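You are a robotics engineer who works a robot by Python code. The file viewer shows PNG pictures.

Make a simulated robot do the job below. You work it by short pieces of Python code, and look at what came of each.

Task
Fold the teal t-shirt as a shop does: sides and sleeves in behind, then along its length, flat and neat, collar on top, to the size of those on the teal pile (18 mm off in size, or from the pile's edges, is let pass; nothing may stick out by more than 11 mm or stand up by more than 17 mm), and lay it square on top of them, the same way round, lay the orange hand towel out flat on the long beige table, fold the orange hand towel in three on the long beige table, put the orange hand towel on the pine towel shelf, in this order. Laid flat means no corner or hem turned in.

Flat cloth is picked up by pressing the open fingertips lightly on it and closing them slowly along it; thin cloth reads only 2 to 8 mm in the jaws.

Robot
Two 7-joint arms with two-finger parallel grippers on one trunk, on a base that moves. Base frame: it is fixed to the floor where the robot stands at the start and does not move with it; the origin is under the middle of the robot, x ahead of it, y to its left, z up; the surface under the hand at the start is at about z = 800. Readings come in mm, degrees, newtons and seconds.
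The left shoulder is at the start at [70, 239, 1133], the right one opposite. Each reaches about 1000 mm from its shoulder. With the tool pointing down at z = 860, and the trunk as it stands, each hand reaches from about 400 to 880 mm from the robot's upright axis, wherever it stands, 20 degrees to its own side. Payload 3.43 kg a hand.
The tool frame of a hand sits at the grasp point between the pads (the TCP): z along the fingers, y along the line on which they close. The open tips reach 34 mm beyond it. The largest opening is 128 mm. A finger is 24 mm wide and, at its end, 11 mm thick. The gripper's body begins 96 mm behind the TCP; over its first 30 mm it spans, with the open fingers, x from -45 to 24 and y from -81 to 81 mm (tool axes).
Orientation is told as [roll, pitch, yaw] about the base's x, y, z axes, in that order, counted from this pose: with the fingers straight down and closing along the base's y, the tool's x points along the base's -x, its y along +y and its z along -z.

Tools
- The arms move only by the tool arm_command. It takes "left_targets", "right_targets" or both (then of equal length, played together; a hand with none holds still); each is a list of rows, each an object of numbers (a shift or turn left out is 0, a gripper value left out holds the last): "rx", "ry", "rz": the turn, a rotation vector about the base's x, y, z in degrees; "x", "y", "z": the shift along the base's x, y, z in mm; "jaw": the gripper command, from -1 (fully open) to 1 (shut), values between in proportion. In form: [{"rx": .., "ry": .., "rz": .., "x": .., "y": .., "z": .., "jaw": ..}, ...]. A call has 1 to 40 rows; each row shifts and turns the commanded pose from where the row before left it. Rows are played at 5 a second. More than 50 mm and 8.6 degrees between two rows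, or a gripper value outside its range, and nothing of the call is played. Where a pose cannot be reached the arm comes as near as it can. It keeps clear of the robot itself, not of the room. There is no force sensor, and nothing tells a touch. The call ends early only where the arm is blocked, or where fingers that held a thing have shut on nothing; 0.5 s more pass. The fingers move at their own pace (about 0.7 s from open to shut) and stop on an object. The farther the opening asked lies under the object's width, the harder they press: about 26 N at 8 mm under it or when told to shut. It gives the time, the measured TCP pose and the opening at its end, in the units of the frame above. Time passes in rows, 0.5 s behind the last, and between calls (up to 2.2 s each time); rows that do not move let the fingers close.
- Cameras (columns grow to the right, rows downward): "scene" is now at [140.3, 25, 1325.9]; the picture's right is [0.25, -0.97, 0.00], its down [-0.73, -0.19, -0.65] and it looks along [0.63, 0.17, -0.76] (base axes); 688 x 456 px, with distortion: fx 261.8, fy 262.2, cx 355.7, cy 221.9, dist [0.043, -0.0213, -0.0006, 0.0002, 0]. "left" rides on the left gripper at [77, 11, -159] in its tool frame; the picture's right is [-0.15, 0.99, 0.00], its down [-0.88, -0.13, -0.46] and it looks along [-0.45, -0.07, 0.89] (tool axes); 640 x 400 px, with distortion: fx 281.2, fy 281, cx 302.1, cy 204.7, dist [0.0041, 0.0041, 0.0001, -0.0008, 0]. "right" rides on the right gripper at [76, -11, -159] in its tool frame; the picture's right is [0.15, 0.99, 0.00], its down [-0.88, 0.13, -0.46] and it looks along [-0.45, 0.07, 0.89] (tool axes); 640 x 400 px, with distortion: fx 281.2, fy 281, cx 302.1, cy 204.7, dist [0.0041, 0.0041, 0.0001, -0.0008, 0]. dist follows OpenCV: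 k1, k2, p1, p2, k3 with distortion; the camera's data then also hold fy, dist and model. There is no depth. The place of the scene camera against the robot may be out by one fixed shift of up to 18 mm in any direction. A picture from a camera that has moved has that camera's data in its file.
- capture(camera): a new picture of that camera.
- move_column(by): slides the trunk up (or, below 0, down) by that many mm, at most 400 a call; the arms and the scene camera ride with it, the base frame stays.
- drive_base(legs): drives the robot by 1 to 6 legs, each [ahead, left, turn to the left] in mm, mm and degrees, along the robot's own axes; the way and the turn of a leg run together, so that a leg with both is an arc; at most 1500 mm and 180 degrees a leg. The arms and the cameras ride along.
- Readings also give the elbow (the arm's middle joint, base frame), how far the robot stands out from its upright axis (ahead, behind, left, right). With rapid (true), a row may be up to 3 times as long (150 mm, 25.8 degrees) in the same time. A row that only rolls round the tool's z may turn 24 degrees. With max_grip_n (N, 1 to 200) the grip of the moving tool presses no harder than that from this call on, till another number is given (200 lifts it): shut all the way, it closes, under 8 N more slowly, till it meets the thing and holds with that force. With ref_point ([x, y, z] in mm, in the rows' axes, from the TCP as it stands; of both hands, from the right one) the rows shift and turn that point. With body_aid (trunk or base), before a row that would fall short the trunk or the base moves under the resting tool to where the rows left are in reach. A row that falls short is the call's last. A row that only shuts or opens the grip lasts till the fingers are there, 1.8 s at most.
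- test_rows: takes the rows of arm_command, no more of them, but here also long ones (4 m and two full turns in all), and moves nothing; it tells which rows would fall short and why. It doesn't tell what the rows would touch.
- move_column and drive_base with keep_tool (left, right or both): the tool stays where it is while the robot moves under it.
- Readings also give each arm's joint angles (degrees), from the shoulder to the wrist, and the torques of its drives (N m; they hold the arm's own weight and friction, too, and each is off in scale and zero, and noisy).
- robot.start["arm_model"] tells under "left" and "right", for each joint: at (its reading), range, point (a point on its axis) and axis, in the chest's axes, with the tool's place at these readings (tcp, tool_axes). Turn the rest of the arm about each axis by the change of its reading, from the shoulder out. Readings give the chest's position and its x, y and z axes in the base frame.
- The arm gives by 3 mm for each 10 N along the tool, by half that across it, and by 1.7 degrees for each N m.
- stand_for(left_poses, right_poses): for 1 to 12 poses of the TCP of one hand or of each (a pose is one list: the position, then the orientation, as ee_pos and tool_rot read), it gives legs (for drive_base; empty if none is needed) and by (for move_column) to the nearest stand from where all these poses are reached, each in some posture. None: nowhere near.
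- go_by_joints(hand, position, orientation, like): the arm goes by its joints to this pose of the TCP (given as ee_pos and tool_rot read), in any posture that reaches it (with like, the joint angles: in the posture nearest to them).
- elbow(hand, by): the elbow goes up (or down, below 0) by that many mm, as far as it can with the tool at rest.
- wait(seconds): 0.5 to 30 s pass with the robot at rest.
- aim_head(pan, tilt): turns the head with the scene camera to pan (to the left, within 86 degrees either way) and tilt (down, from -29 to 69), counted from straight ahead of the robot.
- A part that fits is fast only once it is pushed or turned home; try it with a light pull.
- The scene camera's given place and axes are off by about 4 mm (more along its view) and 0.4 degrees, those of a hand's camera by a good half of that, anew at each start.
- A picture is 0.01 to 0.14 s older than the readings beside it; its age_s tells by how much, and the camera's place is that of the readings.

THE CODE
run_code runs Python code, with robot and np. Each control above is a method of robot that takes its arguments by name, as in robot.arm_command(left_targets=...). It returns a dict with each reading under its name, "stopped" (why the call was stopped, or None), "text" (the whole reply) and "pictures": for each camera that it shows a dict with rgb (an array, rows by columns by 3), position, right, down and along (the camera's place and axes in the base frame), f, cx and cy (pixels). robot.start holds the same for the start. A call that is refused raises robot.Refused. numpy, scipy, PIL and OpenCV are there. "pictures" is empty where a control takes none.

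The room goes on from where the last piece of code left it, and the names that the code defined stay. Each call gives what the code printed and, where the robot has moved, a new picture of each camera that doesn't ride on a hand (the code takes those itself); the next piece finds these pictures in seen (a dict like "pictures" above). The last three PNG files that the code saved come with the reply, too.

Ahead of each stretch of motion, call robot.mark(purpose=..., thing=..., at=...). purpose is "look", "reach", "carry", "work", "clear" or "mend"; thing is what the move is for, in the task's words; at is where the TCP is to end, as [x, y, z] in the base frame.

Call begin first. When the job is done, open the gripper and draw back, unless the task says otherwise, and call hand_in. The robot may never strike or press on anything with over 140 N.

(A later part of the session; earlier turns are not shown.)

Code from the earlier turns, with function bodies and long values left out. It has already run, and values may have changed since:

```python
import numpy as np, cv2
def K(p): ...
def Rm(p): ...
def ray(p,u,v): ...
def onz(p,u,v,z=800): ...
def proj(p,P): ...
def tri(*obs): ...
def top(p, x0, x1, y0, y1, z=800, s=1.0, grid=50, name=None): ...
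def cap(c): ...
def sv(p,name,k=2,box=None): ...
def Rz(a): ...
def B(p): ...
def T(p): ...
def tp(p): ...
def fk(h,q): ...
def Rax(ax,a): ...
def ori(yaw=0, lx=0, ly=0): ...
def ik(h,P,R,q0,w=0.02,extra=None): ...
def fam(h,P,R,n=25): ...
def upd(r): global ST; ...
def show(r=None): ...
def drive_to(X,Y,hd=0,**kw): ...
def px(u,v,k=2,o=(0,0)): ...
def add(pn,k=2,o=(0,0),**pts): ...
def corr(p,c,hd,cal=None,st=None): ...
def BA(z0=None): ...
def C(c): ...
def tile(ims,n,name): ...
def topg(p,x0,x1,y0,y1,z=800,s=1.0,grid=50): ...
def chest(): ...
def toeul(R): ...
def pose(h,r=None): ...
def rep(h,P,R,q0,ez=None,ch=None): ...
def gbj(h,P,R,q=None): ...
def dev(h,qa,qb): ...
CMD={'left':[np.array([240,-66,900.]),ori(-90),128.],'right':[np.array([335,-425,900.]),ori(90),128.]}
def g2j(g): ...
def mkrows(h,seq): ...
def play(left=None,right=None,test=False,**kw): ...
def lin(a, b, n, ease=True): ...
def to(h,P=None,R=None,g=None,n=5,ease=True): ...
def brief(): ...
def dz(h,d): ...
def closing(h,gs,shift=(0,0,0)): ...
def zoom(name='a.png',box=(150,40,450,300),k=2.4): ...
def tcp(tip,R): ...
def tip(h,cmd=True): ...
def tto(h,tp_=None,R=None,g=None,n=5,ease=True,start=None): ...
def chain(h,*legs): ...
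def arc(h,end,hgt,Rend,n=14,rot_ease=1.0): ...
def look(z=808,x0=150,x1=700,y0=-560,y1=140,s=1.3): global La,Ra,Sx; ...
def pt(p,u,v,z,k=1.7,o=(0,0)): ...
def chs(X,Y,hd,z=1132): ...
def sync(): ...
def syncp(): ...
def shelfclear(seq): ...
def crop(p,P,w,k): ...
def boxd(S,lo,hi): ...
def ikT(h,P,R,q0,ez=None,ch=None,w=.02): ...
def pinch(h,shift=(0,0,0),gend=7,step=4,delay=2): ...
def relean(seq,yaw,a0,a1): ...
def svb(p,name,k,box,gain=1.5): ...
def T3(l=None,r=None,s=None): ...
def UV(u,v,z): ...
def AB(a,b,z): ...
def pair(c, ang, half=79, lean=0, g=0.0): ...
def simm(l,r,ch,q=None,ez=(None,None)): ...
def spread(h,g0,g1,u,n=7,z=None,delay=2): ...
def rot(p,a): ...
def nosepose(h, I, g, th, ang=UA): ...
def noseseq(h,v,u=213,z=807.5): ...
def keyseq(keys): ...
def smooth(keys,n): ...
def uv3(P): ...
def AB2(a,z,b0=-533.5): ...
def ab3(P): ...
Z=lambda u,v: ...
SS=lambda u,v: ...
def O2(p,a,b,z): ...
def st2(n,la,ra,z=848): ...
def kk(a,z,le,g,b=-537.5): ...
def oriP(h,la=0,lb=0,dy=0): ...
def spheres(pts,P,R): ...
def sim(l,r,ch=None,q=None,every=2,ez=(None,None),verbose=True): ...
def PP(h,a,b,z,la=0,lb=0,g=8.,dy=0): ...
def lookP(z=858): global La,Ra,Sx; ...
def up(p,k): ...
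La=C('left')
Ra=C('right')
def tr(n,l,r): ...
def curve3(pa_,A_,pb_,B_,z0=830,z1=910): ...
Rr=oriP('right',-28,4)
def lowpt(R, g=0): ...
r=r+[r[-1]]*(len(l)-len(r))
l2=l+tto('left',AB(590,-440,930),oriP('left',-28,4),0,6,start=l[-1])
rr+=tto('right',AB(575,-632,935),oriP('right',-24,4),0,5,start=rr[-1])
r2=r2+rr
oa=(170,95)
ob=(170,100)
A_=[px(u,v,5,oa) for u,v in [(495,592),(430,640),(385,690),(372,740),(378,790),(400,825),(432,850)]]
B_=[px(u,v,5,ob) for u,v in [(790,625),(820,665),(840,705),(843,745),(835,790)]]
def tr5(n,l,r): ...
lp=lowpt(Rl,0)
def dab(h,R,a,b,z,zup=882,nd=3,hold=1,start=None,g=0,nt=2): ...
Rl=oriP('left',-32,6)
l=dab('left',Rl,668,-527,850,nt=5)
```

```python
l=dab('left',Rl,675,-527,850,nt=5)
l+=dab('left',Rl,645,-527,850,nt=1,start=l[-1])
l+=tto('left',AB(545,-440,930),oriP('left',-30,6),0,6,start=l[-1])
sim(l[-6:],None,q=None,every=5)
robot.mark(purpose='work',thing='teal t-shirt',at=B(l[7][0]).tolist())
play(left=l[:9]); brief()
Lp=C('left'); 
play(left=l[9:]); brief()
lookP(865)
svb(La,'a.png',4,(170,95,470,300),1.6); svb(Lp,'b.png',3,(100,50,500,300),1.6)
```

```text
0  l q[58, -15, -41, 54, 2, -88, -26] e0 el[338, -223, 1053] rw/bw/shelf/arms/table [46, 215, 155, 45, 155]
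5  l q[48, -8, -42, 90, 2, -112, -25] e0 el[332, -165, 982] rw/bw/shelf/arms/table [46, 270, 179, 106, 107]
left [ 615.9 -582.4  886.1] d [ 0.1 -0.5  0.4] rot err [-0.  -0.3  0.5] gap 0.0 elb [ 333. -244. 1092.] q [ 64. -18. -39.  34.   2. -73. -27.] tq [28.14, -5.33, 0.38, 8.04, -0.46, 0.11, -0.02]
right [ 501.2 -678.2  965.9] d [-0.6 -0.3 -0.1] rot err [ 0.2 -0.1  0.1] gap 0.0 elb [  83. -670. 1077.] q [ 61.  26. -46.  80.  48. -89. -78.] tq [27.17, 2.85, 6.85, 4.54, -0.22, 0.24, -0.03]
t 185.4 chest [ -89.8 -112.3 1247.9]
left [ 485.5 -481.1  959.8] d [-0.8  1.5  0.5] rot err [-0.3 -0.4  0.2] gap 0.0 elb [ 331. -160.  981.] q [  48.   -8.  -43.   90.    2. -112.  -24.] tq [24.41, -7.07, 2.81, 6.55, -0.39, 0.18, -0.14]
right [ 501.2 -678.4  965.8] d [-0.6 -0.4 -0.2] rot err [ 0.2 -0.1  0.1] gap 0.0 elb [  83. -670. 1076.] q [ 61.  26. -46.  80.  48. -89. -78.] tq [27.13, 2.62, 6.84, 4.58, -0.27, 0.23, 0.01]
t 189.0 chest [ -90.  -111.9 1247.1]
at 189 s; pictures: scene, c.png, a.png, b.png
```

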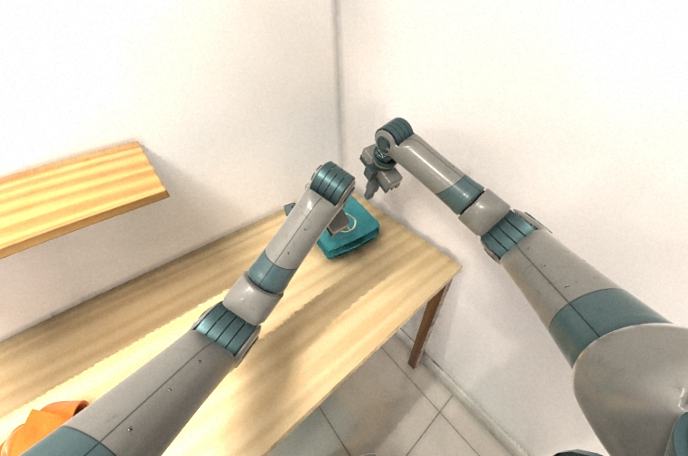

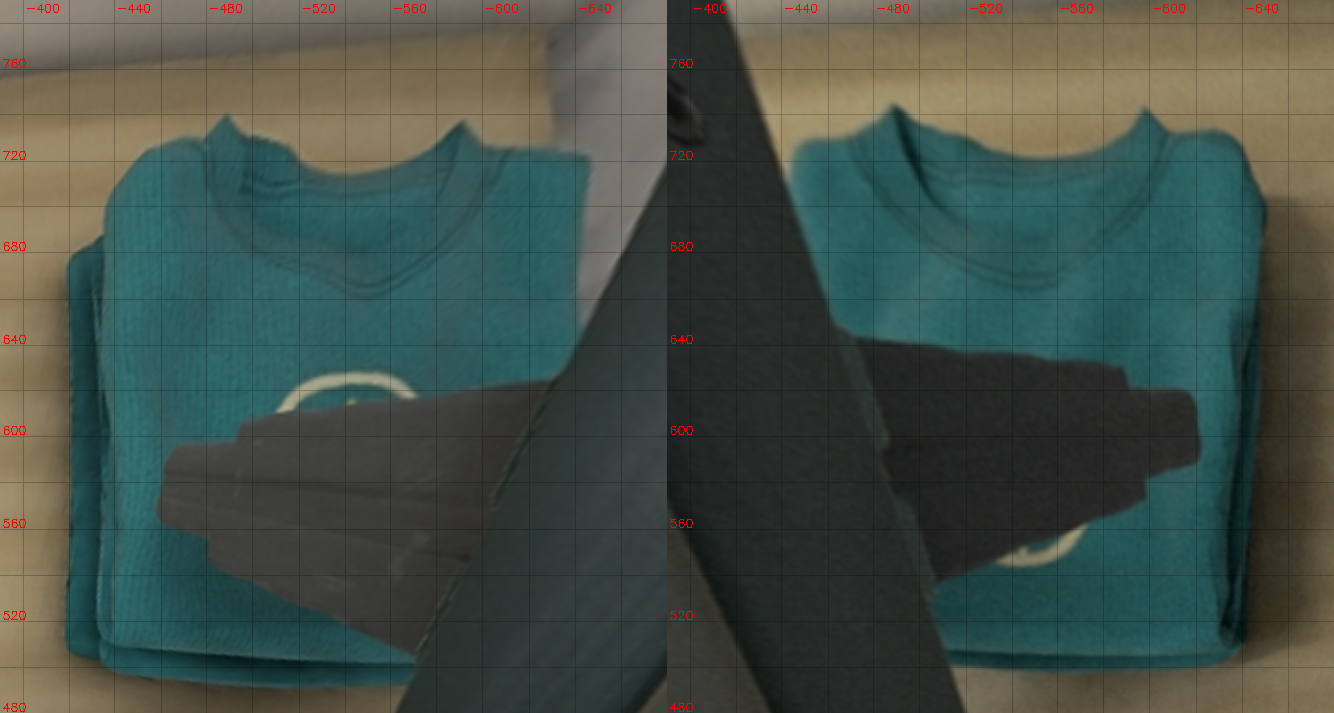

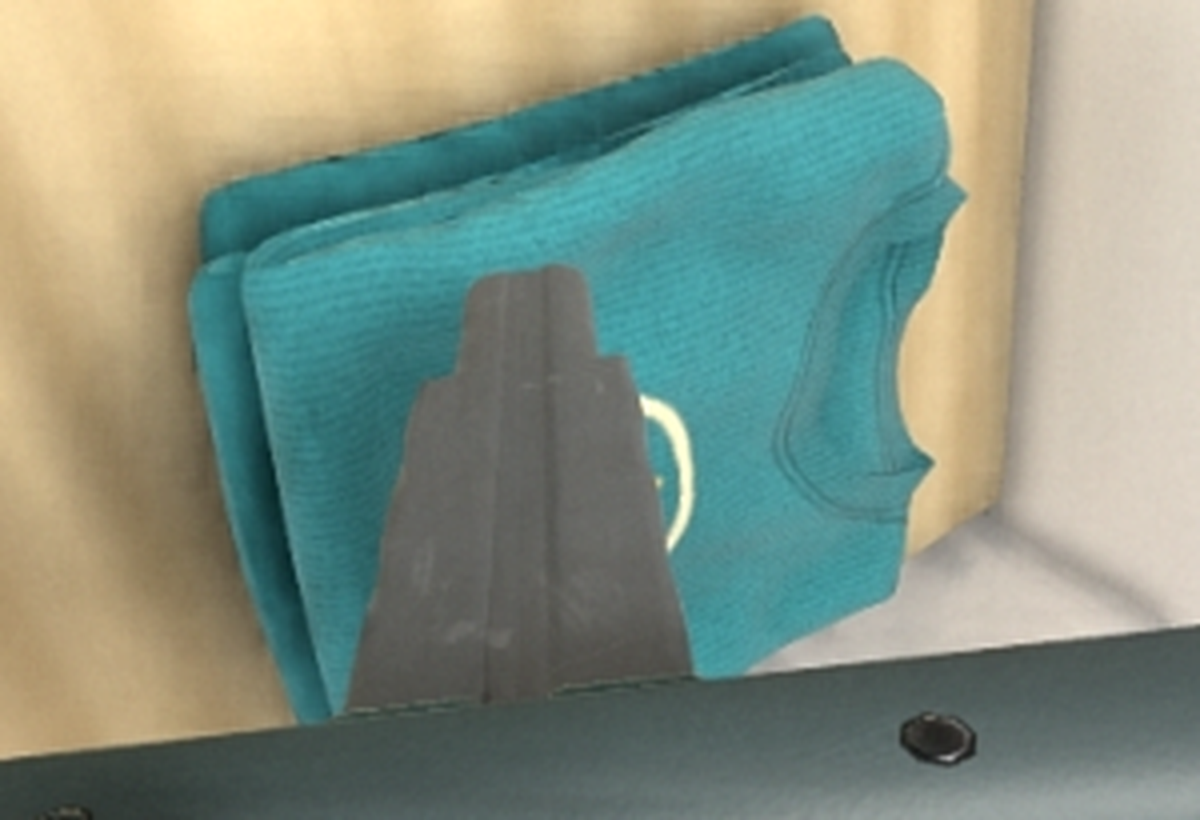

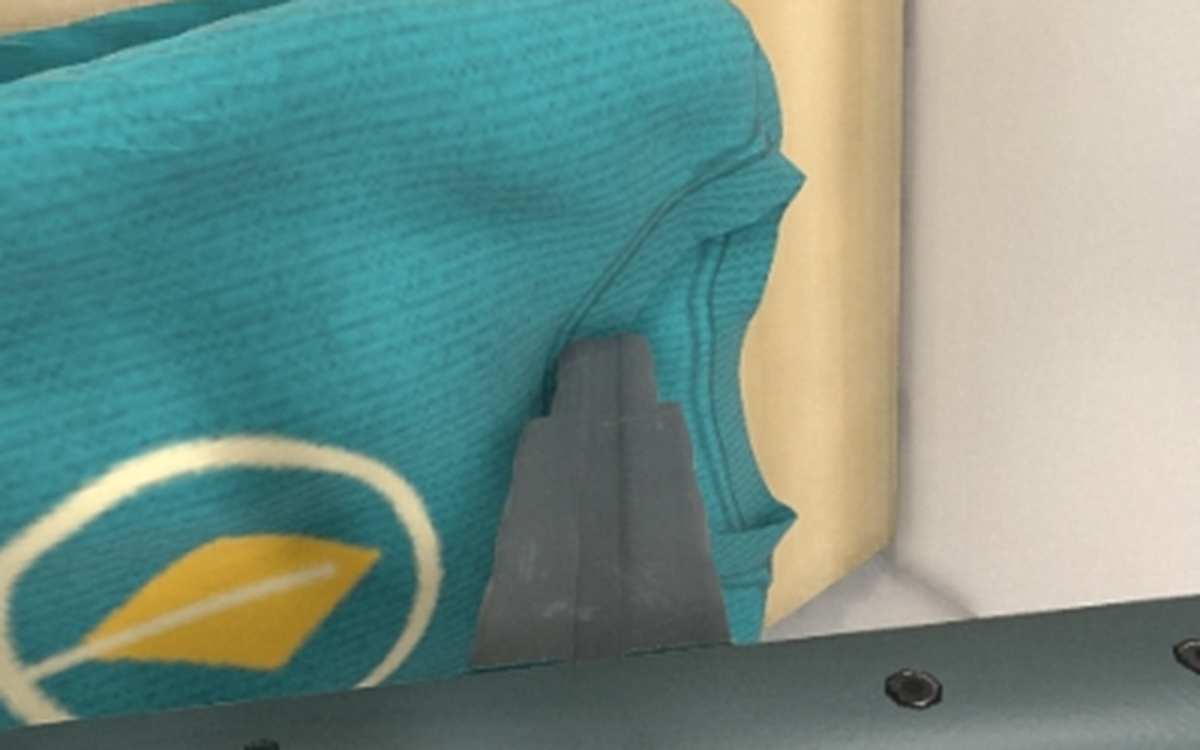

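```python
svb(La,'a.png',8,(340,100,430,260),1.6); svb(Ra,'b.png',8,(180,110,280,280),1.6)
```

```text
at 189 s; pictures: a.png, b.png
```

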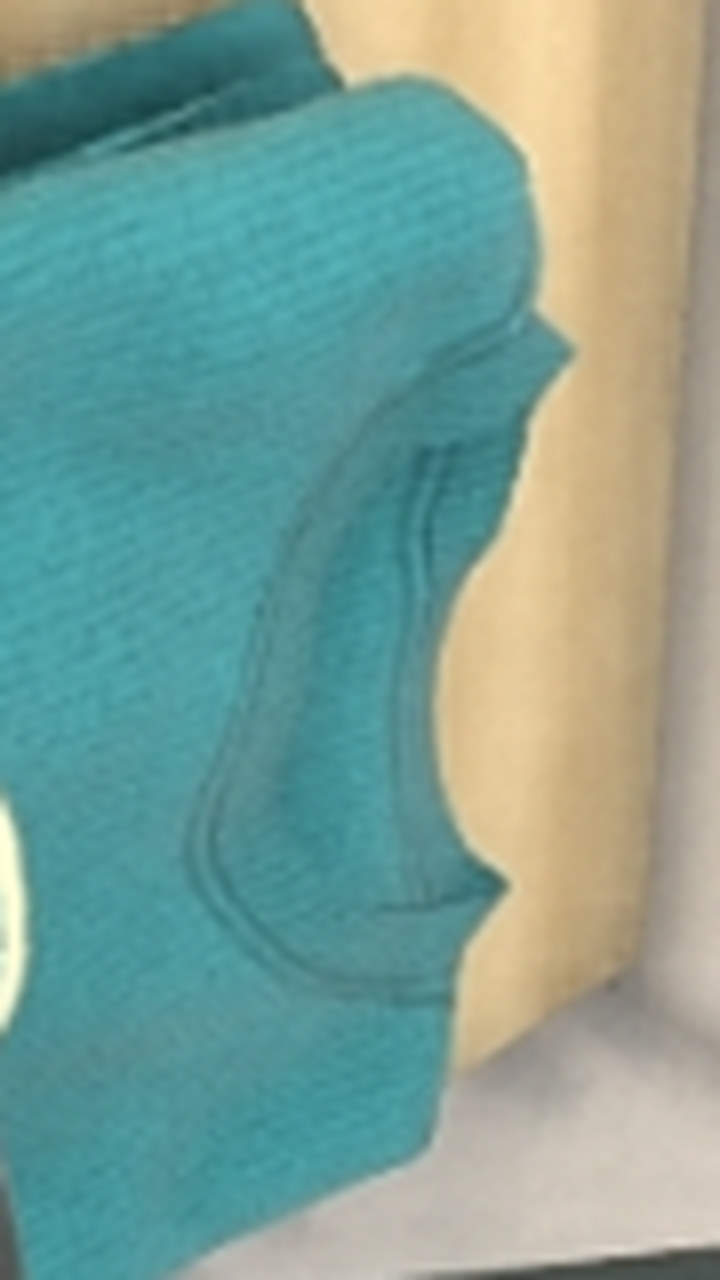

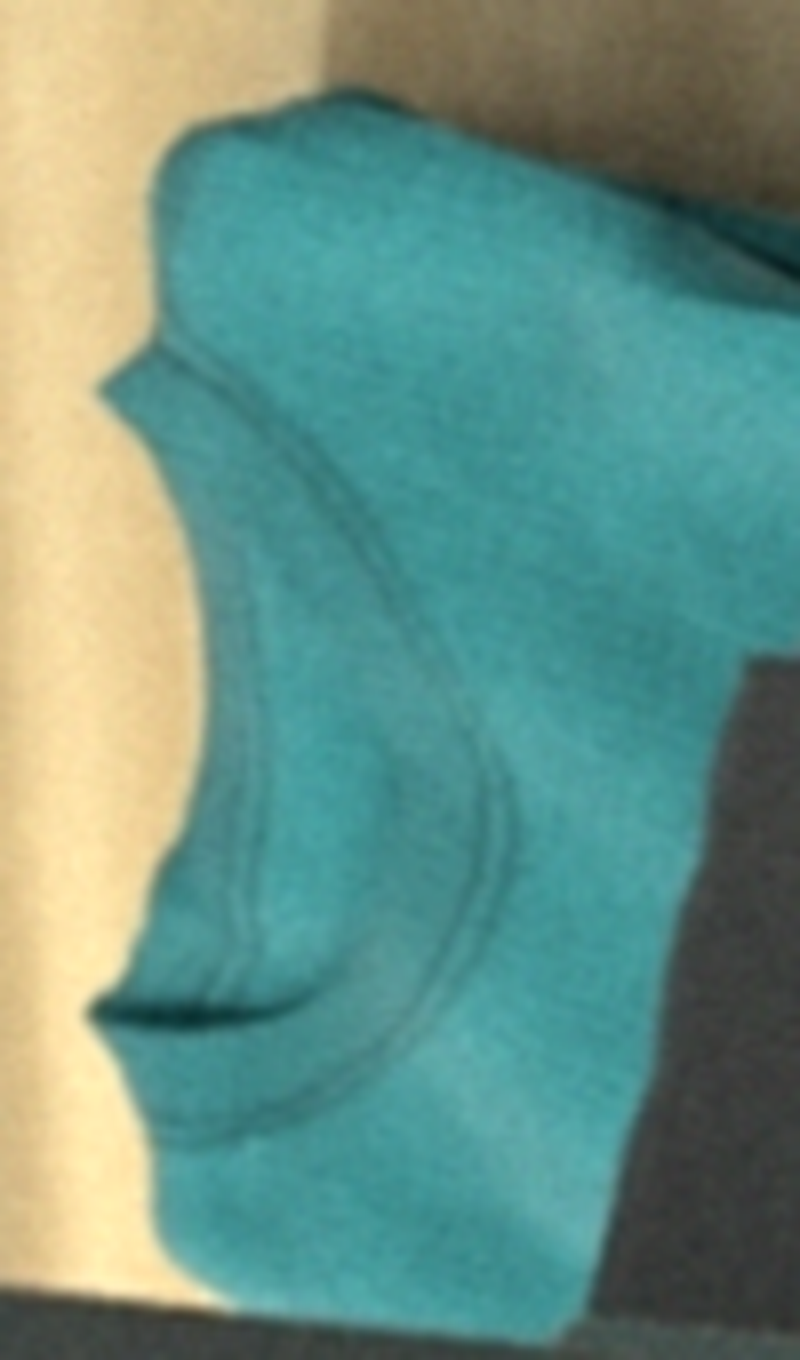

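```python
oa=(340,100); ob=(180,110)
A_=[px(u,v,8,oa) for u,v in [(520,315),(440,362),(380,405),(320,485),(280,570),(255,660),(232,745),(205,805),(198,850),(215,900),(260,950),(320,985),(390,995),(450,992)]]
B_=[px(u,v,8,ob) for u,v in [(165,337),(220,375),(300,450),(370,545),(425,640),(475,730),(498,820),(488,900),(455,975),(405,1045),(330,1100),(260,1128),(190,1140),(150,1130)]]
curve3(La,A_,Ra,B_)
def tr8(n,l,r):
    out=tri((La,*px(*l,8,oa)),(Ra,*px(*r,8,ob))); print(n,np.round(ab3(out[0]),1),np.round(out[1],1).tolist())
tr8('rtip',(512,886),(93,390)); tr8('ltip',(578,352),(82,1012)); tr8('neck',(198,850),(492,780))
tr8('lback',(432,445),(218,1005))
```

```text
(404.6, 138.9) [([722.0, -476.0, 870.0], np.float64(0.0))]
(394.6, 144.8) [([709.0, -480.0, 866.0], np.float64(0.2))]
(387.1, 150.2) [([701.0, -486.0, 862.0], np.float64(0.1))]
(379.6, 160.2) [([690.0, -496.0, 861.0], np.float64(0.1))]
(374.6, 170.8) [([681.0, -507.0, 862.0], np.float64(0.2))]
(371.4, 182.1) [([674.0, -519.0, 865.0], np.float64(0.1))]
(368.6, 192.7) [([694.0, -555.0, 838.0], np.float64(0.0)), ([669.0, -532.0, 866.0], np.float64(0.0))]
(365.2, 200.2) [([670.0, -548.0, 858.0], np.float64(1.0))]
(364.3, 205.8) []
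(366.4, 212.1) []
(372.1, 218.3) [([671.0, -570.0, 872.0], np.float64(0.0)), ([653.0, -551.0, 890.0], np.float64(0.1))]
(379.6, 222.7) [([686.0, -586.0, 870.0], np.float64(0.1)), ([648.0, -545.0, 908.0], np.float64(0.1))]
(388.3, 223.9) [([707.0, -600.0, 867.0], np.float64(0.2))]
(395.8, 223.6) [([723.0, -607.0, 866.0], np.float64(0.0))]
rtip [ 745.6 -596.5  861. ] [[1.0, -0.1], [1.3, -0.1]]
ltip [ 743.8 -489.3  864.6] [[1.2, -0.1], [1.1, -0.2]]
neck [ 669.8 -555.2  860.1] [[1.5, -0.2], [1.7, -0.1]]
lback [ 718.2 -498.4  860.3] [[1.8, -0.2], [1.8, -0.3]]
at 189 s; pictures: none, as the robot has not moved
```

```python
Rl=oriP('left',-30,10); Rr=oriP('right',-28,2)
def dabs(h,R,pts,z=847,zup=880,first=5):
    s=None; out=[]
    for i,(a,b) in enumerate(pts):
        d=dab(h,R,a,b,z,zup=zup,nd=2,hold=1,nt=first if i==0 else 1,start=s); out+=d; s=d[-1]
    return out
l=dabs('left',Rl,[(712,-462),(672,-462),(632,-462),(590,-470)])
r=dabs('right',Rr,[(712,-608),(672,-580),(635,-575),(595,-580)])
l+=tto('left',AB(520,-440,930),oriP('left',-33,8),0,5,start=l[-1]); r+=tto('right',AB(530,-632,935),oriP('right',-26,4),0,5,start=r[-1])
print(len(l),len(r)); sim(l,r,every=3)
```

```text
33 33
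0  l q[49, -7, -41, 86, 3, -108, -26] e0 el[341, -163, 988] r q[62, 23, -47, 75, 47, -86, -80] e0 el[102, -661, 1077] rw/bw/shelf/arms/table [46, 250, 166, 102, 113]
3  l q[57, -6, -36, 60, 7, -86, -32] e0 el[375, -174, 1037] r q[69, 9, -48, 42, 46, -70, -91] e0 el[188, -588, 1112] rw/bw/shelf/arms/table [50, 150, 111, 77, 158]
6  l q[58, -7, -36, 49, 8, -77, -33] e0 el[374, -181, 1044] r q[71, 2, -47, 24, 47, -60, -99] e0 el[218, -548, 1128] rw/bw/shelf/arms/table [50, 125, 114, 72, 119]
9  l q[59, -7, -36, 52, 9, -81, -34] e0 el[380, -181, 1054] r q[72, 4, -47, 30, 46, -64, -96] e0 el[212, -562, 1133] rw/bw/shelf/arms/table [50, 125, 100, 72, 152]
12  l q[53, -7, -38, 60, 6, -83, -31] e0 el[362, -168, 1014] r q[63, 11, -49, 52, 42, -70, -85] e0 el[165, -591, 1068] rw/bw/shelf/arms/table [82, 165, 136, 44, 119]
15  l q[55, -6, -37, 63, 7, -87, -31] e0 el[368, -171, 1026] r q[64, 11, -48, 55, 43, -73, -84] e0 el[166, -598, 1081] rw/bw/shelf/arms/table [82, 165, 122, 44, 148]
18  l q[50, -6, -39, 69, 4, -89, -28] e0 el[348, -159, 991] r q[58, 16, -49, 65, 42, -74, -80] e0 el[130, -614, 1044] rw/bw/shelf/arms/table [90, 205, 158, 39, 115]
21  l q[51, -6, -38, 71, 5, -92, -29] e0 el[355, -164, 1003] r q[60, 16, -48, 68, 43, -78, -79] e0 el[133, -621, 1058] rw/bw/shelf/arms/table [90, 205, 144, 39, 128]
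24  l q[47, -7, -41, 75, 2, -93, -25] e0 el[330, -160, 975] r q[55, 21, -48, 76, 42, -78, -76] e0 el[93, -636, 1027] rw/bw/shelf/arms/table [89, 247, 184, 36, 100]
27  l q[49, -8, -40, 77, 3, -97, -26] e0 el[337, -166, 987] r q[57, 21, -48, 78, 43, -81, -76] e0 el[98, -642, 1041] rw/bw/shelf/arms/table [89, 247, 170, 36, 112]
30  l q[46, -7, -43, 89, 0, -107, -24] e0 el[326, -158, 970] r q[57, 28, -46, 87, 46, -87, -75] e0 el[62, -674, 1049] rw/bw/shelf/arms/table [58, 293, 189, 83, 95]
32  l q[45, -8, -45, 95, -2, -113, -23] e0 el[320, -157, 964] r q[57, 31, -45, 91, 48, -90, -74] e0 el[41, -691, 1056] rw/bw/shelf/arms/table [41, 320, 201, 111, 89]
at 189 s; pictures: none, as the robot has not moved
```

```python
l=l[:28]; r=r[:28]
l+=tto('left',AB(520,-440,930),oriP('left',-33,8),0,5,start=l[-1]); r+=tto('right',AB(545,-622,932),oriP('right',-26,4),0,5,start=r[-1])
robot.mark(purpose='work',thing='teal t-shirt',at=B(l[25][0]).tolist())
play(left=l,right=r); brief()
lookP(862)
svb(La,'a.png',4,(190,80,480,300),1.6); svb(Ra,'b.png',4,(150,90,420,300),1.6)
```

```text
left [ 459.6 -479.5  959.2] d [-0.4 -0.3  1. ] rot err [ 0.2 -0.   0.3] gap 0.0 elb [ 317. -157.  965.] q [  45.   -8.  -45.   96.   -2. -113.  -23.] tq [23.16, -7.5, 2.77, 6.28, -0.51, 0.33, -0.04]
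right [ 471.3 -665.   962.7] d [-0.5  0.2  0.2] rot err [-0.1 -0.2  0. ] gap 0.0 elb [  51. -682. 1060.] q [ 57.  30. -46.  90.  47. -89. -74.] tq [25.08, 4.29, 7.18, 4.23, -0.25, 0.27, -0.03]
t 197.2 chest [ -90.3 -111.9 1247.5]
at 197 s; pictures: scene, c.png, a.png, b.png
```

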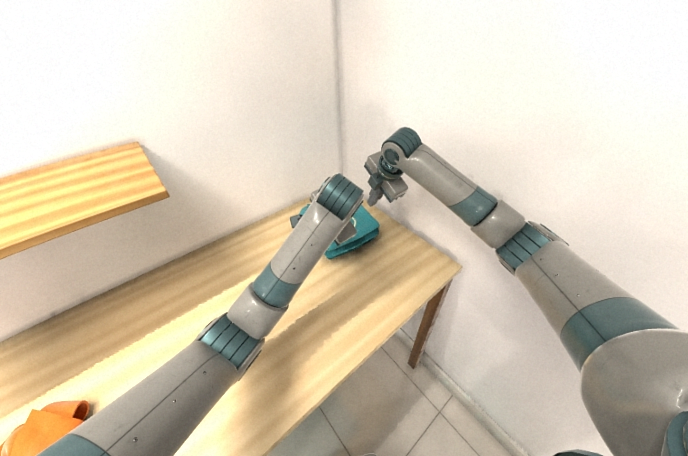

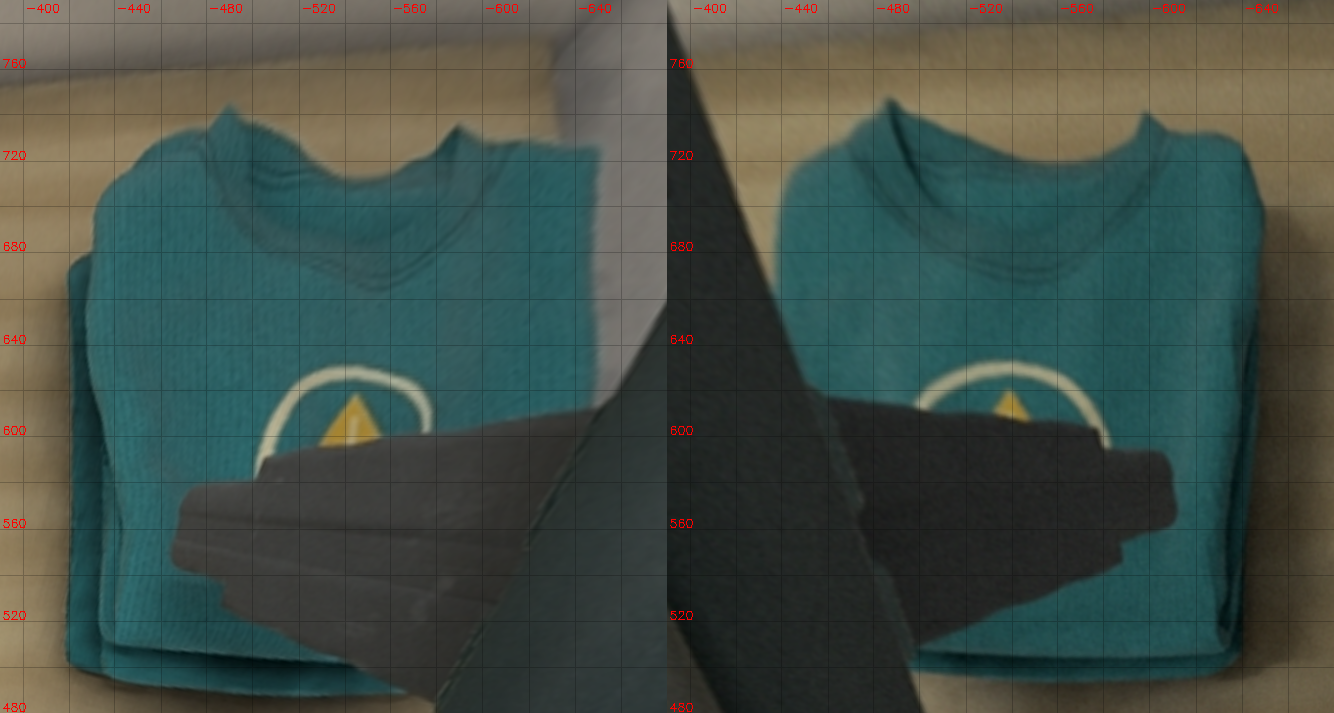

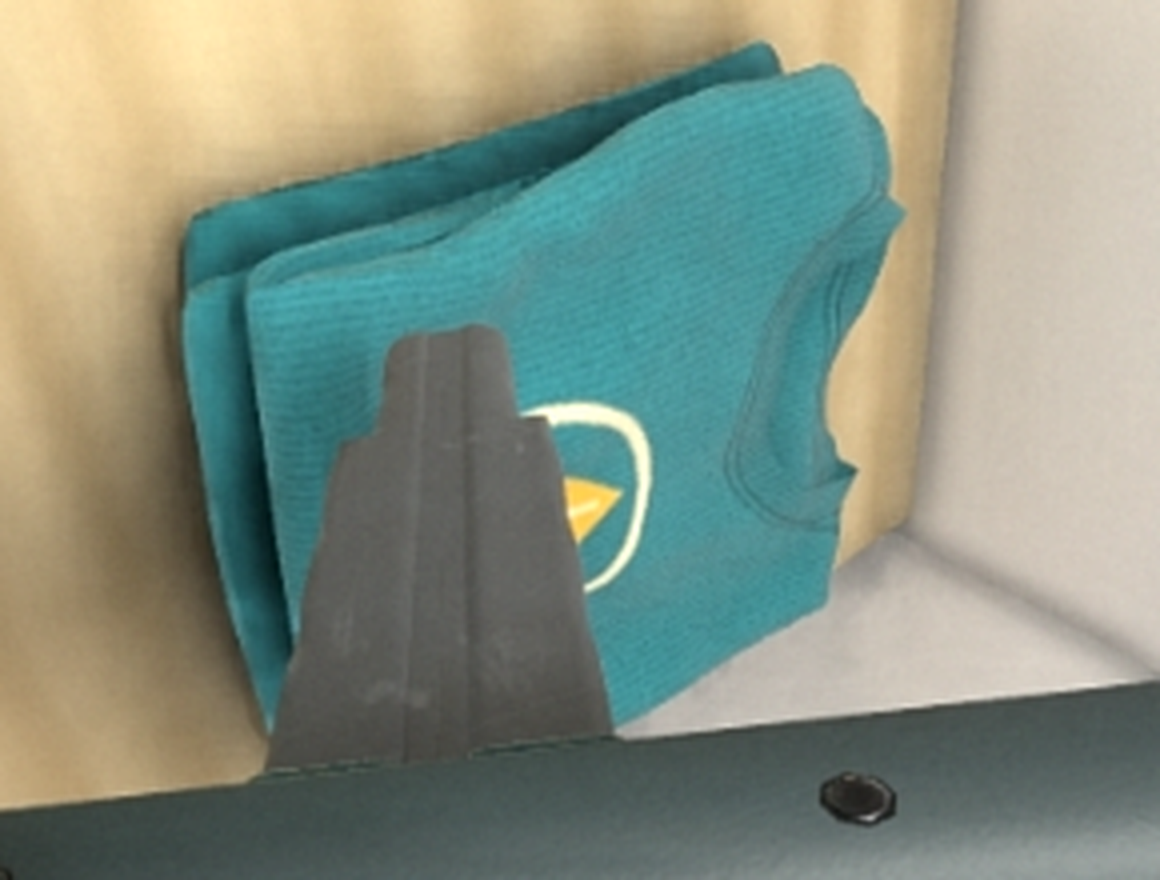

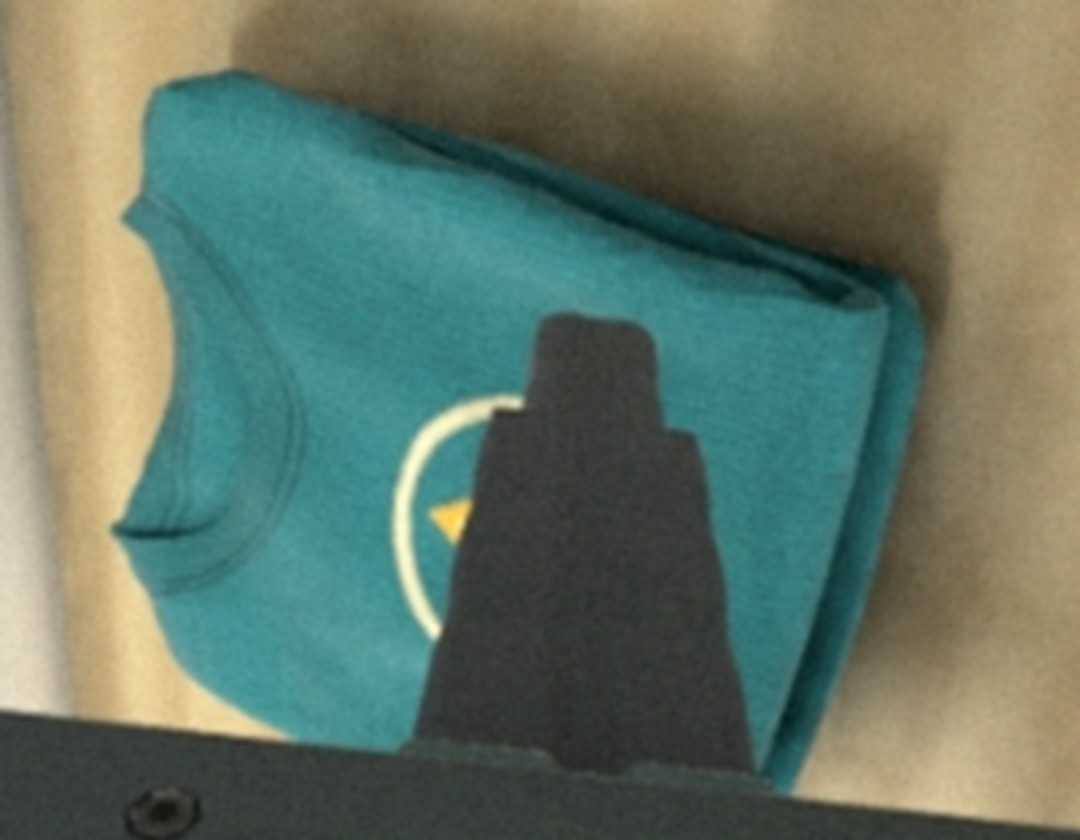

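```python
oa=(190,80); ob=(150,90)
def tr4(n,l,r):
    out=tri((La,*px(*l,4,oa)),(Ra,*px(*r,4,ob))); print(n,np.round(ab3(out[0]),1),np.round(out[1],1).tolist())
print(ab3(La['position']),ab3(Ra['position']))
tr4('rtip',(858,470),(120,217)); tr4('ltip',(907,212),(109,529)); tr4('leaf tip',(622,492),(428,514)); tr4('rshoulder',(826,607),(157,88))
A_=[px(u,v,4,oa) for u,v in [(873,195),(825,240),(785,295),(762,360),(742,420),(731,465),(745,500),(785,522),(835,527)]]
B_=[px(u,v,4,ob) for u,v in [(145,190),(190,230),(240,295),(280,365),(297,420),(288,480),(255,540),(205,580),(160,590)]]
curve3(La,A_,Ra,B_)
print('circle')
A_=[px(u,v,4,oa) for u,v in [(540,412),(590,412),(625,425),(641,455),(641,510),(628,550),(595,584)]]
B_=[px(u,v,4,ob) for u,v in [(520,401),(470,408),(430,432),(408,475),(402,530),(410,585),(435,630)]]
curve3(La,A_,Ra,B_)
print('right edge')
A_=[px(u,v,4,oa) for u,v in [(800,619),(760,638),(720,664),(680,693),(640,717)]]
B_=[px(u,v,4,ob) for u,v in [(165,85),(230,78),(280,92),(340,113),(400,140),(460,168),(520,184),(580,212),(640,235)]]
curve3(La,A_,Ra,B_)
print('left edge')
A_=[px(u,v,4,oa) for u,v in [(850,75),(820,64),(770,78),(720,86),(670,106),(620,132),(570,165),(520,192)]]
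B_=[px(u,v,4,ob) for u,v in [(152,600),(165,635),(185,672),(220,700),(260,724),(295,742)]]
curve3(Ra,B_,La,A_)
```

```text
[ 427.3 -339.  1088.5] [ 466.4 -689.2 1118.7]
rtip [ 746.4 -596.5  855.8] [[0.8, -0.0], [1.0, -0.1]]
ltip [ 744.9 -488.6  863.4] [[0.8, -0.1], [0.8, -0.1]]
leaf tip [ 617.  -541.1  866.2] [[1.0, -0.2], [1.1, -0.1]]
rshoulder [ 716.8 -641.4  870.3] [[0.7, -0.0], [1.0, -0.0]]
(407.9, 128.4) [([720.0, -475.0, 866.0], np.float64(0.4))]
(395.9, 139.6) [([702.0, -485.0, 864.0], np.float64(0.1))]
(385.9, 153.4) [([689.0, -501.0, 861.0], np.float64(0.2))]
(380.1, 169.6) [([677.0, -519.0, 864.0], np.float64(0.1))]
(375.1, 184.6) [([692.0, -557.0, 843.0], np.float64(0.0)), ([672.0, -540.0, 862.0], np.float64(0.0))]
(372.4, 195.9) []
(375.9, 204.6) [([662.0, -562.0, 874.0], np.float64(0.0)), ([658.0, -558.0, 878.0], np.float64(0.0))]
(385.9, 210.1) [([692.0, -589.0, 866.0], np.float64(0.2)), ([643.0, -544.0, 907.0], np.float64(0.0))]
(398.4, 211.4) [([722.0, -607.0, 866.0], np.float64(0.2))]
circle
(324.6, 182.6) []
(337.1, 182.6) []
(345.9, 185.9) [([643.0, -541.0, 836.0], np.float64(0.1)), ([612.0, -512.0, 872.0], np.float64(0.1))]
(349.9, 193.4) [([634.0, -541.0, 854.0], np.float64(0.0)), ([614.0, -521.0, 877.0], np.float64(0.0))]
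(349.9, 207.1) [([626.0, -555.0, 862.0], np.float64(0.0)), ([600.0, -527.0, 892.0], np.float64(0.1))]
(346.6, 217.1) [([619.0, -567.0, 864.0], np.float64(0.2))]
(338.4, 225.6) [([608.0, -577.0, 861.0], np.float64(0.3))]
right edge
(389.6, 234.4) [([706.0, -645.0, 866.0], np.float64(0.3))]
(379.6, 239.1) [([688.0, -647.0, 862.0], np.float64(0.2))]
(369.6, 245.6) [([665.0, -645.0, 864.0], np.float64(0.2))]
(359.6, 252.9) [([641.0, -643.0, 867.0], np.float64(0.1))]
(349.6, 258.9) [([619.0, -640.0, 869.0], np.float64(0.1))]
left edge
(187.6, 239.6) []
(190.9, 248.4) []
(195.9, 257.6) [([716.0, -439.0, 858.0], np.float64(1.0))]
(204.6, 264.6) [([701.0, -433.0, 857.0], np.float64(0.3))]
(214.6, 270.6) [([682.0, -432.0, 858.0], np.float64(0.3))]
(223.4, 275.1) [([667.0, -430.0, 857.0], np.float64(0.2))]
at 197 s; pictures: none, as the robot has not moved
```

```python
Rl=oriP('left',-30,14); lpl=lowpt(Rl,0); print(lpl)
Rr0=oriP('right',-28,15); Rr1=oriP('right',-28,2); print(lowpt(Rr0,8),lowpt(Rr1,8))
l=chain('left',dict(tp_=AB(675-lpl[0],-457,885),R=Rl,g=0,n=6),dict(tp_=AB(675-lpl[0],-457,846.5-lpl[2]),R=Rl,g=0,n=3))
r=chain('right',dict(tp_=AB(672,-668,895),R=Rr0,g=8,n=6),dict(tp_=AB(678,-670,854),R=Rr0,g=8,n=3))
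r+=tto('right',AB(678,-604,851.5),Rr1,8,8,start=r[-1])
r+=tto('right',AB(678,-645,856),oriP('right',-28,9),8,4,start=r[-1])
r+=tto('right',AB(640,-640,915),oriP('right',-28,8),0,4,start=r[-1])
l+=[l[-1]]*(len(r)-len(l))
sim(l,r)
```

```text
[-8.8 11.  -8.2]
[-12.5  10.7  -9.9] [-13.1  11.9  -7.4]
0  l q[45, -7, -43, 93, -1, -110, -24] e0 el[324, -155, 966] r q[58, 28, -47, 86, 46, -88, -75] e0 el[65, -679, 1061] rw/bw/shelf/arms/table [53, 291, 192, 103, 91]
2  l q[48, -5, -39, 83, 3, -99, -27] e0 el[344, -149, 980] r q[62, 23, -50, 74, 41, -82, -79] e0 el[101, -658, 1071] rw/bw/shelf/arms/table [49, 244, 158, 109, 105]
4  l q[51, -5, -36, 71, 7, -88, -31] e0 el[363, -152, 1002] r q[65, 17, -52, 59, 37, -75, -82] e0 el[142, -630, 1087] rw/bw/shelf/arms/table [42, 180, 127, 115, 127]
6  l q[52, -5, -35, 66, 8, -84, -32] e0 el[366, -153, 1007] r q[66, 14, -53, 52, 35, -70, -84] e0 el[156, -616, 1090] rw/bw/shelf/arms/table [39, 161, 123, 118, 132]
8  l q[51, -5, -36, 64, 7, -81, -32] e0 el[362, -151, 1000] r q[65, 13, -54, 48, 35, -66, -85] e0 el[161, -606, 1083] rw/bw/shelf/arms/table [37, 161, 133, 119, 116]
10  l q[51, -5, -36, 64, 7, -81, -32] e0 el[362, -151, 1000] r q[64, 13, -53, 49, 37, -67, -86] e0 el[160, -605, 1081] rw/bw/shelf/arms/table [41, 161, 133, 112, 117]
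12  l q[51, -5, -36, 64, 7, -81, -32] e0 el[362, -151, 1000] r q[64, 13, -51, 49, 40, -68, -86] e0 el[160, -604, 1078] rw/bw/shelf/arms/table [48, 161, 133, 100, 118]
14  l q[51, -5, -36, 64, 7, -81, -32] e0 el[362, -151, 1000] r q[63, 12, -50, 50, 42, -68, -87] e0 el[160, -602, 1075] rw/bw/shelf/arms/table [54, 161, 133, 89, 118]
16  l q[51, -5, -36, 64, 7, -81, -32] e0 el[362, -151, 1000] r q[63, 12, -49, 50, 44, -69, -88] e0 el[160, -600, 1073] rw/bw/shelf/arms/table [58, 161, 133, 82, 118]
18  l q[51, -5, -36, 64, 7, -81, -32] e0 el[362, -151, 1000] r q[64, 12, -50, 50, 42, -68, -87] e0 el[160, -603, 1077] rw/bw/shelf/arms/table [50, 161, 133, 94, 118]
20  l q[51, -5, -36, 64, 7, -81, -32] e0 el[362, -151, 1000] r q[64, 13, -51, 49, 40, -68, -87] e0 el[160, -606, 1081] rw/bw/shelf/arms/table [41, 161, 133, 107, 118]
22  l q[51, -5, -36, 64, 7, -81, -32] e0 el[362, -151, 1000] r q[64, 16, -51, 58, 40, -73, -84] e0 el[141, -626, 1080] rw/bw/shelf/arms/table [44, 161, 133, 110, 118]
24  l q[51, -5, -36, 64, 7, -81, -32] e0 el[362, -151, 1000] r q[64, 19, -50, 66, 42, -78, -81] e0 el[126, -643, 1082] rw/bw/shelf/arms/table [46, 161, 133, 119, 118]
at 197 s; pictures: none, as the robot has not moved
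```

```python
robot.mark(purpose='mend',thing='teal t-shirt',at=B(r[16][0]).tolist())
play(left=l,right=r); brief()
lookP(862)
up(La,2).save('a.png'); svb(Ra,'b.png',4,(190,110,460,300),1.6)
```

```text
left [ 622.9 -507.3  884. ] d [-0.7  0.4  0.8] rot err [-0.1 -0.3  0.3] gap 0.0 elb [ 360. -147.  999.] q [ 51.  -5. -36.  66.   7. -82. -31.] tq [27.22, -5.49, 1.89, 7.87, -0.35, 0.31, -0.06]
right [ 563.8 -690.3  944.8] d [-0.1 -0.9  0.1] rot err [-0.1 -0.   0. ] gap 0.0 elb [ 123. -640. 1082.] q [ 63.  20. -49.  67.  41. -79. -82.] tq [29.28, 1.76, 6.23, 5.33, -0.19, 0.24, -0.01]
t 202.7 chest [ -89.3 -111.7 1247.5]
at 203 s; pictures: scene, c.png, a.png, b.png
```

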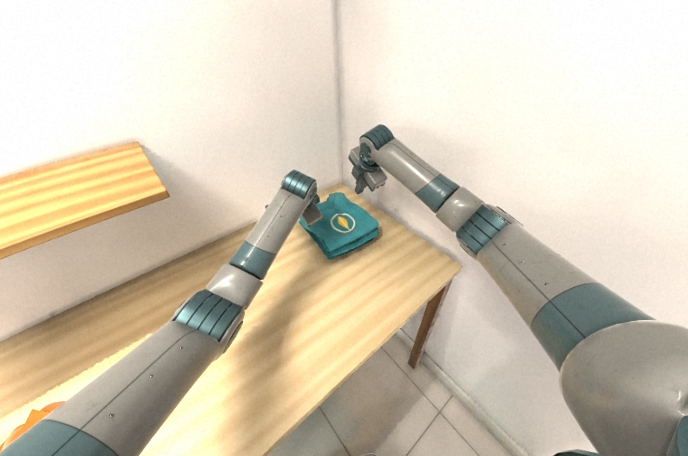

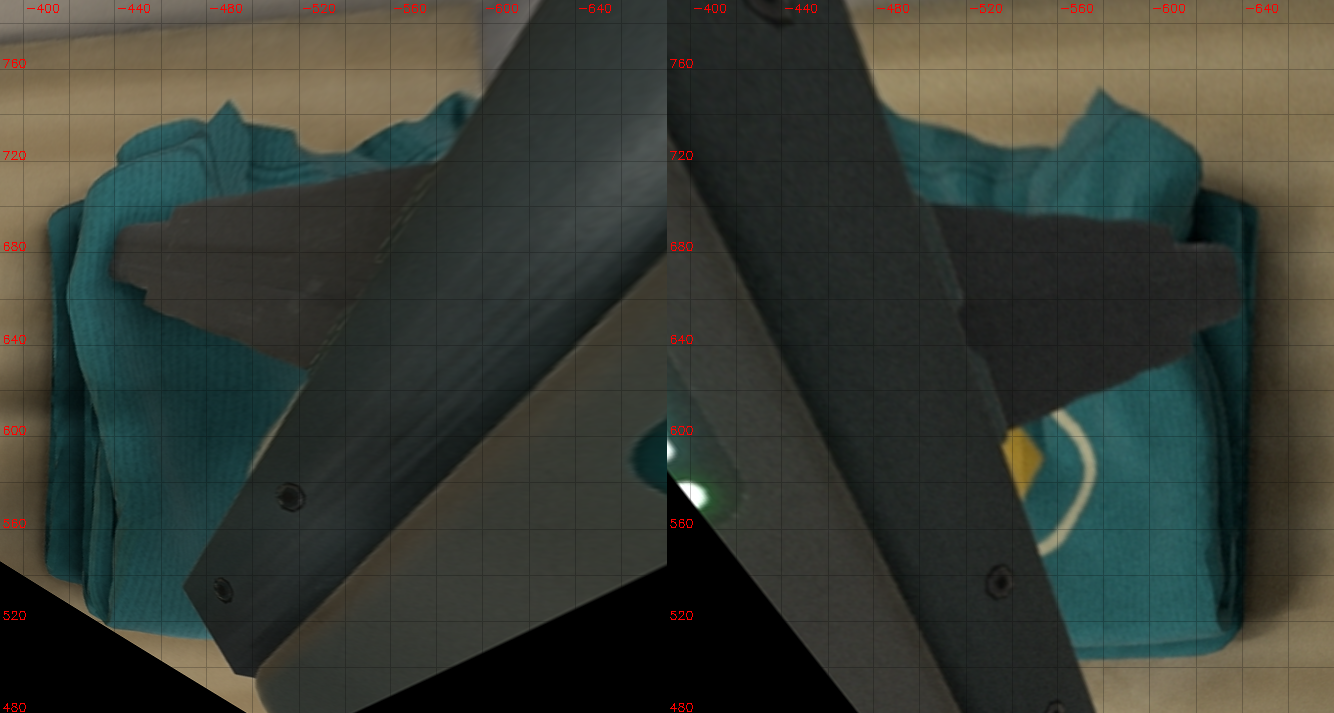

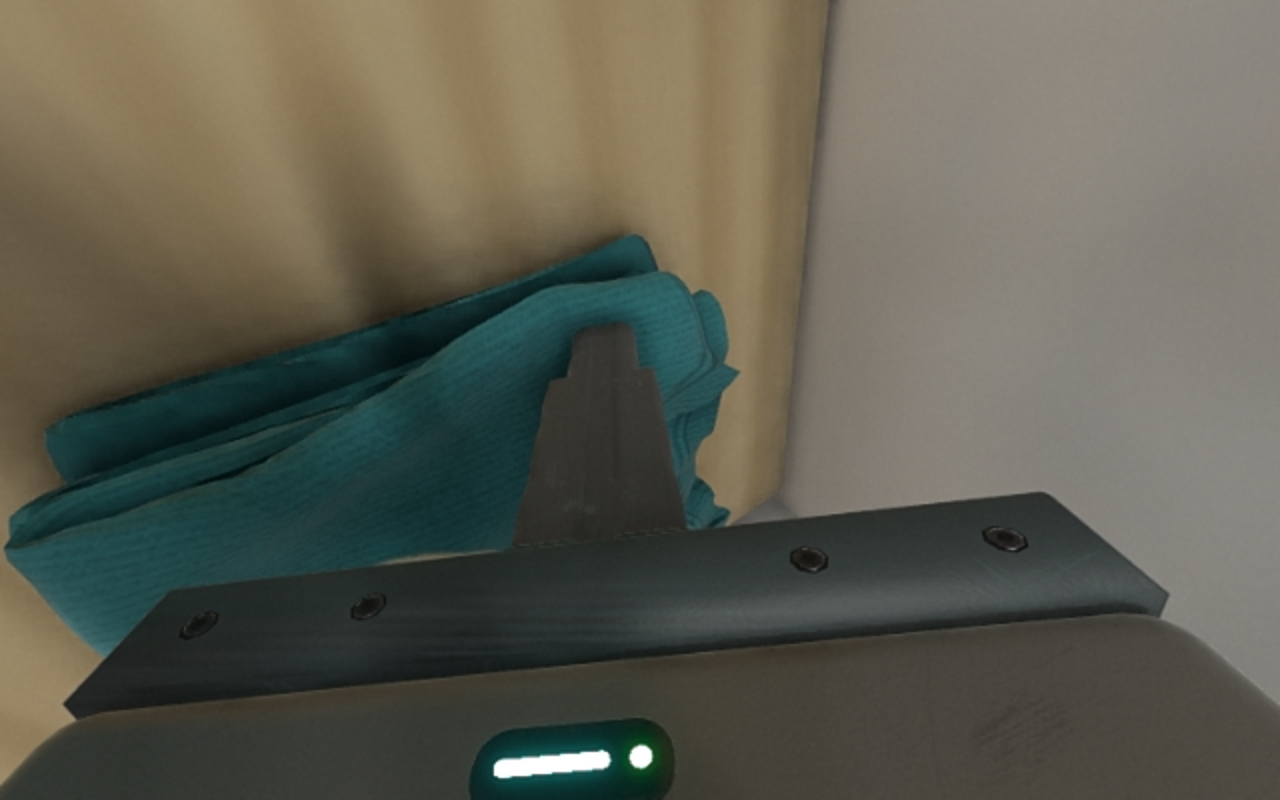

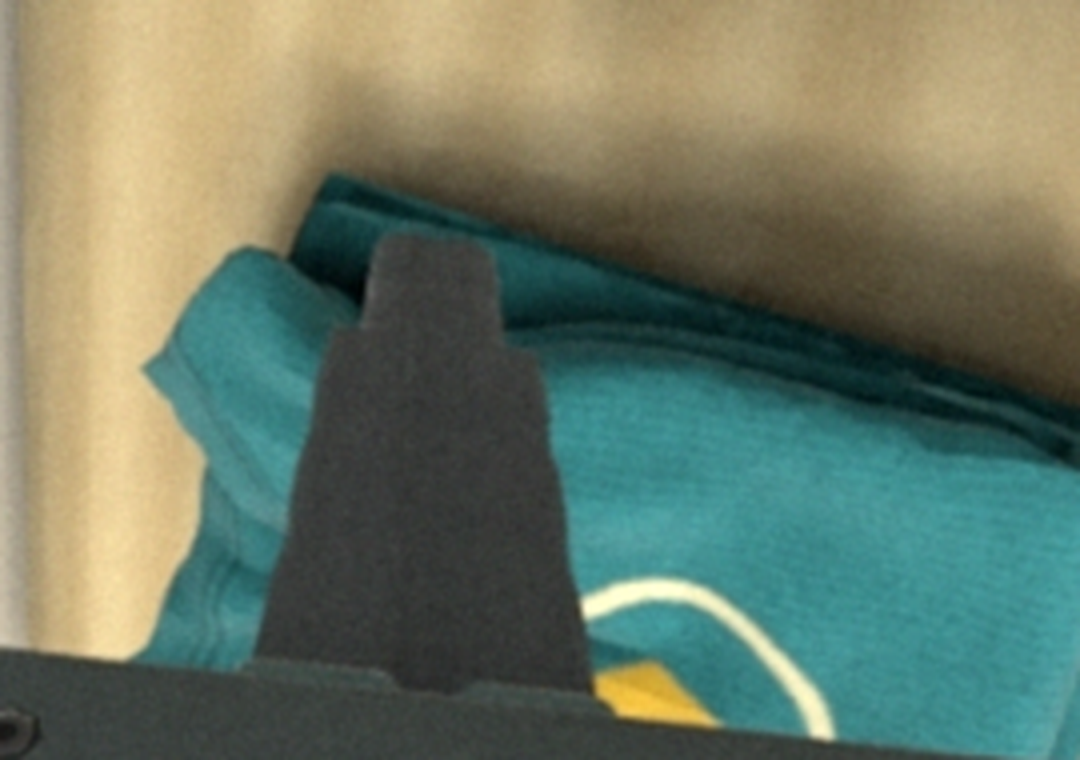

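```python
Ra0=oriP('right',-28,-8); Ra1=oriP('right',-28,0); print(lowpt(Ra0,0),lowpt(Ra1,0))
r=chain('right',dict(tp_=AB(690,-555,903),R=Ra0,g=0,n=5),dict(tp_=AB(695,-540,867),R=Ra0,g=0,n=3),dict(tp_=AB(695,-612,864),R=Ra1,g=0,n=8,ease=False),dict(tp_=AB(680,-622,892),R=oriP('right',-28,3),g=0,n=2))
l=[tuple(CMD['left'])]*len(r)
l=tto('left',tip('left'),CMD['left'][1],0,len(r))
r+=tto('right',AB(560,-625,932),oriP('right',-26,4),0,5,start=r[-1])
l=l[:-1]; l+=tto('left',AB(675,-455,890),oriP('left',-30,12),0,2,start=l[-1]); l+=tto('left',AB(535,-440,930),oriP('left',-32,8),0,4,start=l[-1])
print(len(l),len(r)); sim(l,r)
```

```text
[ -9.3 -11.5  -6.8] [-9.7 12.  -5.2]
23 23
0  l q[51, -5, -36, 65, 7, -81, -32] e0 el[363, -151, 1000] r q[64, 18, -48, 65, 42, -78, -83] e0 el[133, -636, 1081] rw/bw/shelf/arms/table [50, 161, 133, 111, 118]
2  l q[51, -5, -36, 65, 7, -81, -32] e0 el[363, -151, 1000] r q[65, 14, -46, 57, 47, -76, -86] e0 el[157, -613, 1085] rw/bw/shelf/arms/table [63, 161, 133, 85, 118]
4  l q[51, -5, -36, 65, 7, -81, -32] e0 el[363, -151, 1000] r q[66, 10, -43, 50, 51, -74, -89] e0 el[176, -592, 1092] rw/bw/shelf/arms/table [74, 161, 133, 65, 118]
6  l q[51, -5, -36, 65, 7, -81, -32] e0 el[363, -151, 1000] r q[64, 8, -44, 48, 50, -71, -90] e0 el[179, -582, 1082] rw/bw/shelf/arms/table [84, 157, 133, 49, 118]
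8  l q[51, -5, -36, 65, 7, -81, -32] e0 el[363, -151, 1000] r q[64, 8, -44, 47, 50, -70, -90] e0 el[180, -579, 1081] rw/bw/shelf/arms/table [82, 156, 133, 49, 118]
10  l q[51, -5, -36, 65, 7, -81, -32] e0 el[363, -151, 1000] r q[65, 9, -45, 45, 49, -69, -91] e0 el[180, -583, 1085] rw/bw/shelf/arms/table [71, 157, 133, 62, 118]
12  l q[51, -5, -36, 65, 7, -81, -32] e0 el[363, -151, 1000] r q[65, 9, -45, 44, 48, -69, -92] e0 el[180, -586, 1089] rw/bw/shelf/arms/table [59, 159, 133, 76, 118]
14  l q[51, -5, -36, 65, 7, -81, -32] e0 el[363, -151, 1000] r q[66, 9, -46, 42, 47, -68, -93] e0 el[180, -588, 1093] rw/bw/shelf/arms/table [48, 160, 133, 89, 118]
16  l q[51, -5, -36, 65, 7, -81, -32] e0 el[363, -151, 1000] r q[66, 11, -47, 47, 45, -70, -91] e0 el[171, -600, 1093] rw/bw/shelf/arms/table [43, 161, 133, 98, 118]
18  l q[53, -5, -36, 68, 7, -88, -31] e0 el[368, -158, 1012] r q[64, 15, -47, 58, 44, -75, -86] e0 el[148, -622, 1083] rw/bw/shelf/arms/table [45, 170, 121, 96, 136]
20  l q[49, -6, -39, 82, 3, -100, -27] e0 el[347, -153, 985] r q[61, 23, -46, 75, 45, -83, -80] e0 el[101, -656, 1066] rw/bw/shelf/arms/table [50, 242, 153, 99, 110]
22  l q[46, -7, -43, 93, 0, -111, -24] e0 el[326, -158, 970] r q[58, 28, -45, 85, 46, -89, -76] e0 el[68, -677, 1060] rw/bw/shelf/arms/table [54, 289, 190, 104, 95]
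at 203 s; pictures: none, as the robot has not moved
```

```python
robot.mark(purpose='work',thing='teal t-shirt',at=B(r[15][0]).tolist())
play(left=l,right=r); brief()
lookP(862)
svb(La,'a.png',4,(190,80,480,300),1.6); svb(Ra,'b.png',4,(150,90,420,300),1.6)
```

```text
left [ 475.2 -479.7  959.1] d [-0.3  0.8  0.6] rot err [-0.  -0.2  0.1] gap 0.0 elb [ 324. -155.  970.] q [  46.   -8.  -43.   94.   -1. -112.  -24.] tq [22.82, -7.47, 2.53, 6.67, -0.47, 0.21, -0.04]
right [ 486.5 -670.2  962.9] d [ 0.  -0.7  0.4] rot err [ 0.  -0.2  0. ] gap 0.0 elb [  64. -674. 1061.] q [ 58.  28. -45.  86.  46. -89. -76.] tq [26.53, 4.03, 7.23, 4.58, -0.16, 0.19, -0.07]
t 208.3 chest [ -89.9 -111.8 1247.5]
at 208 s; pictures: scene, c.png, a.png, b.png
```

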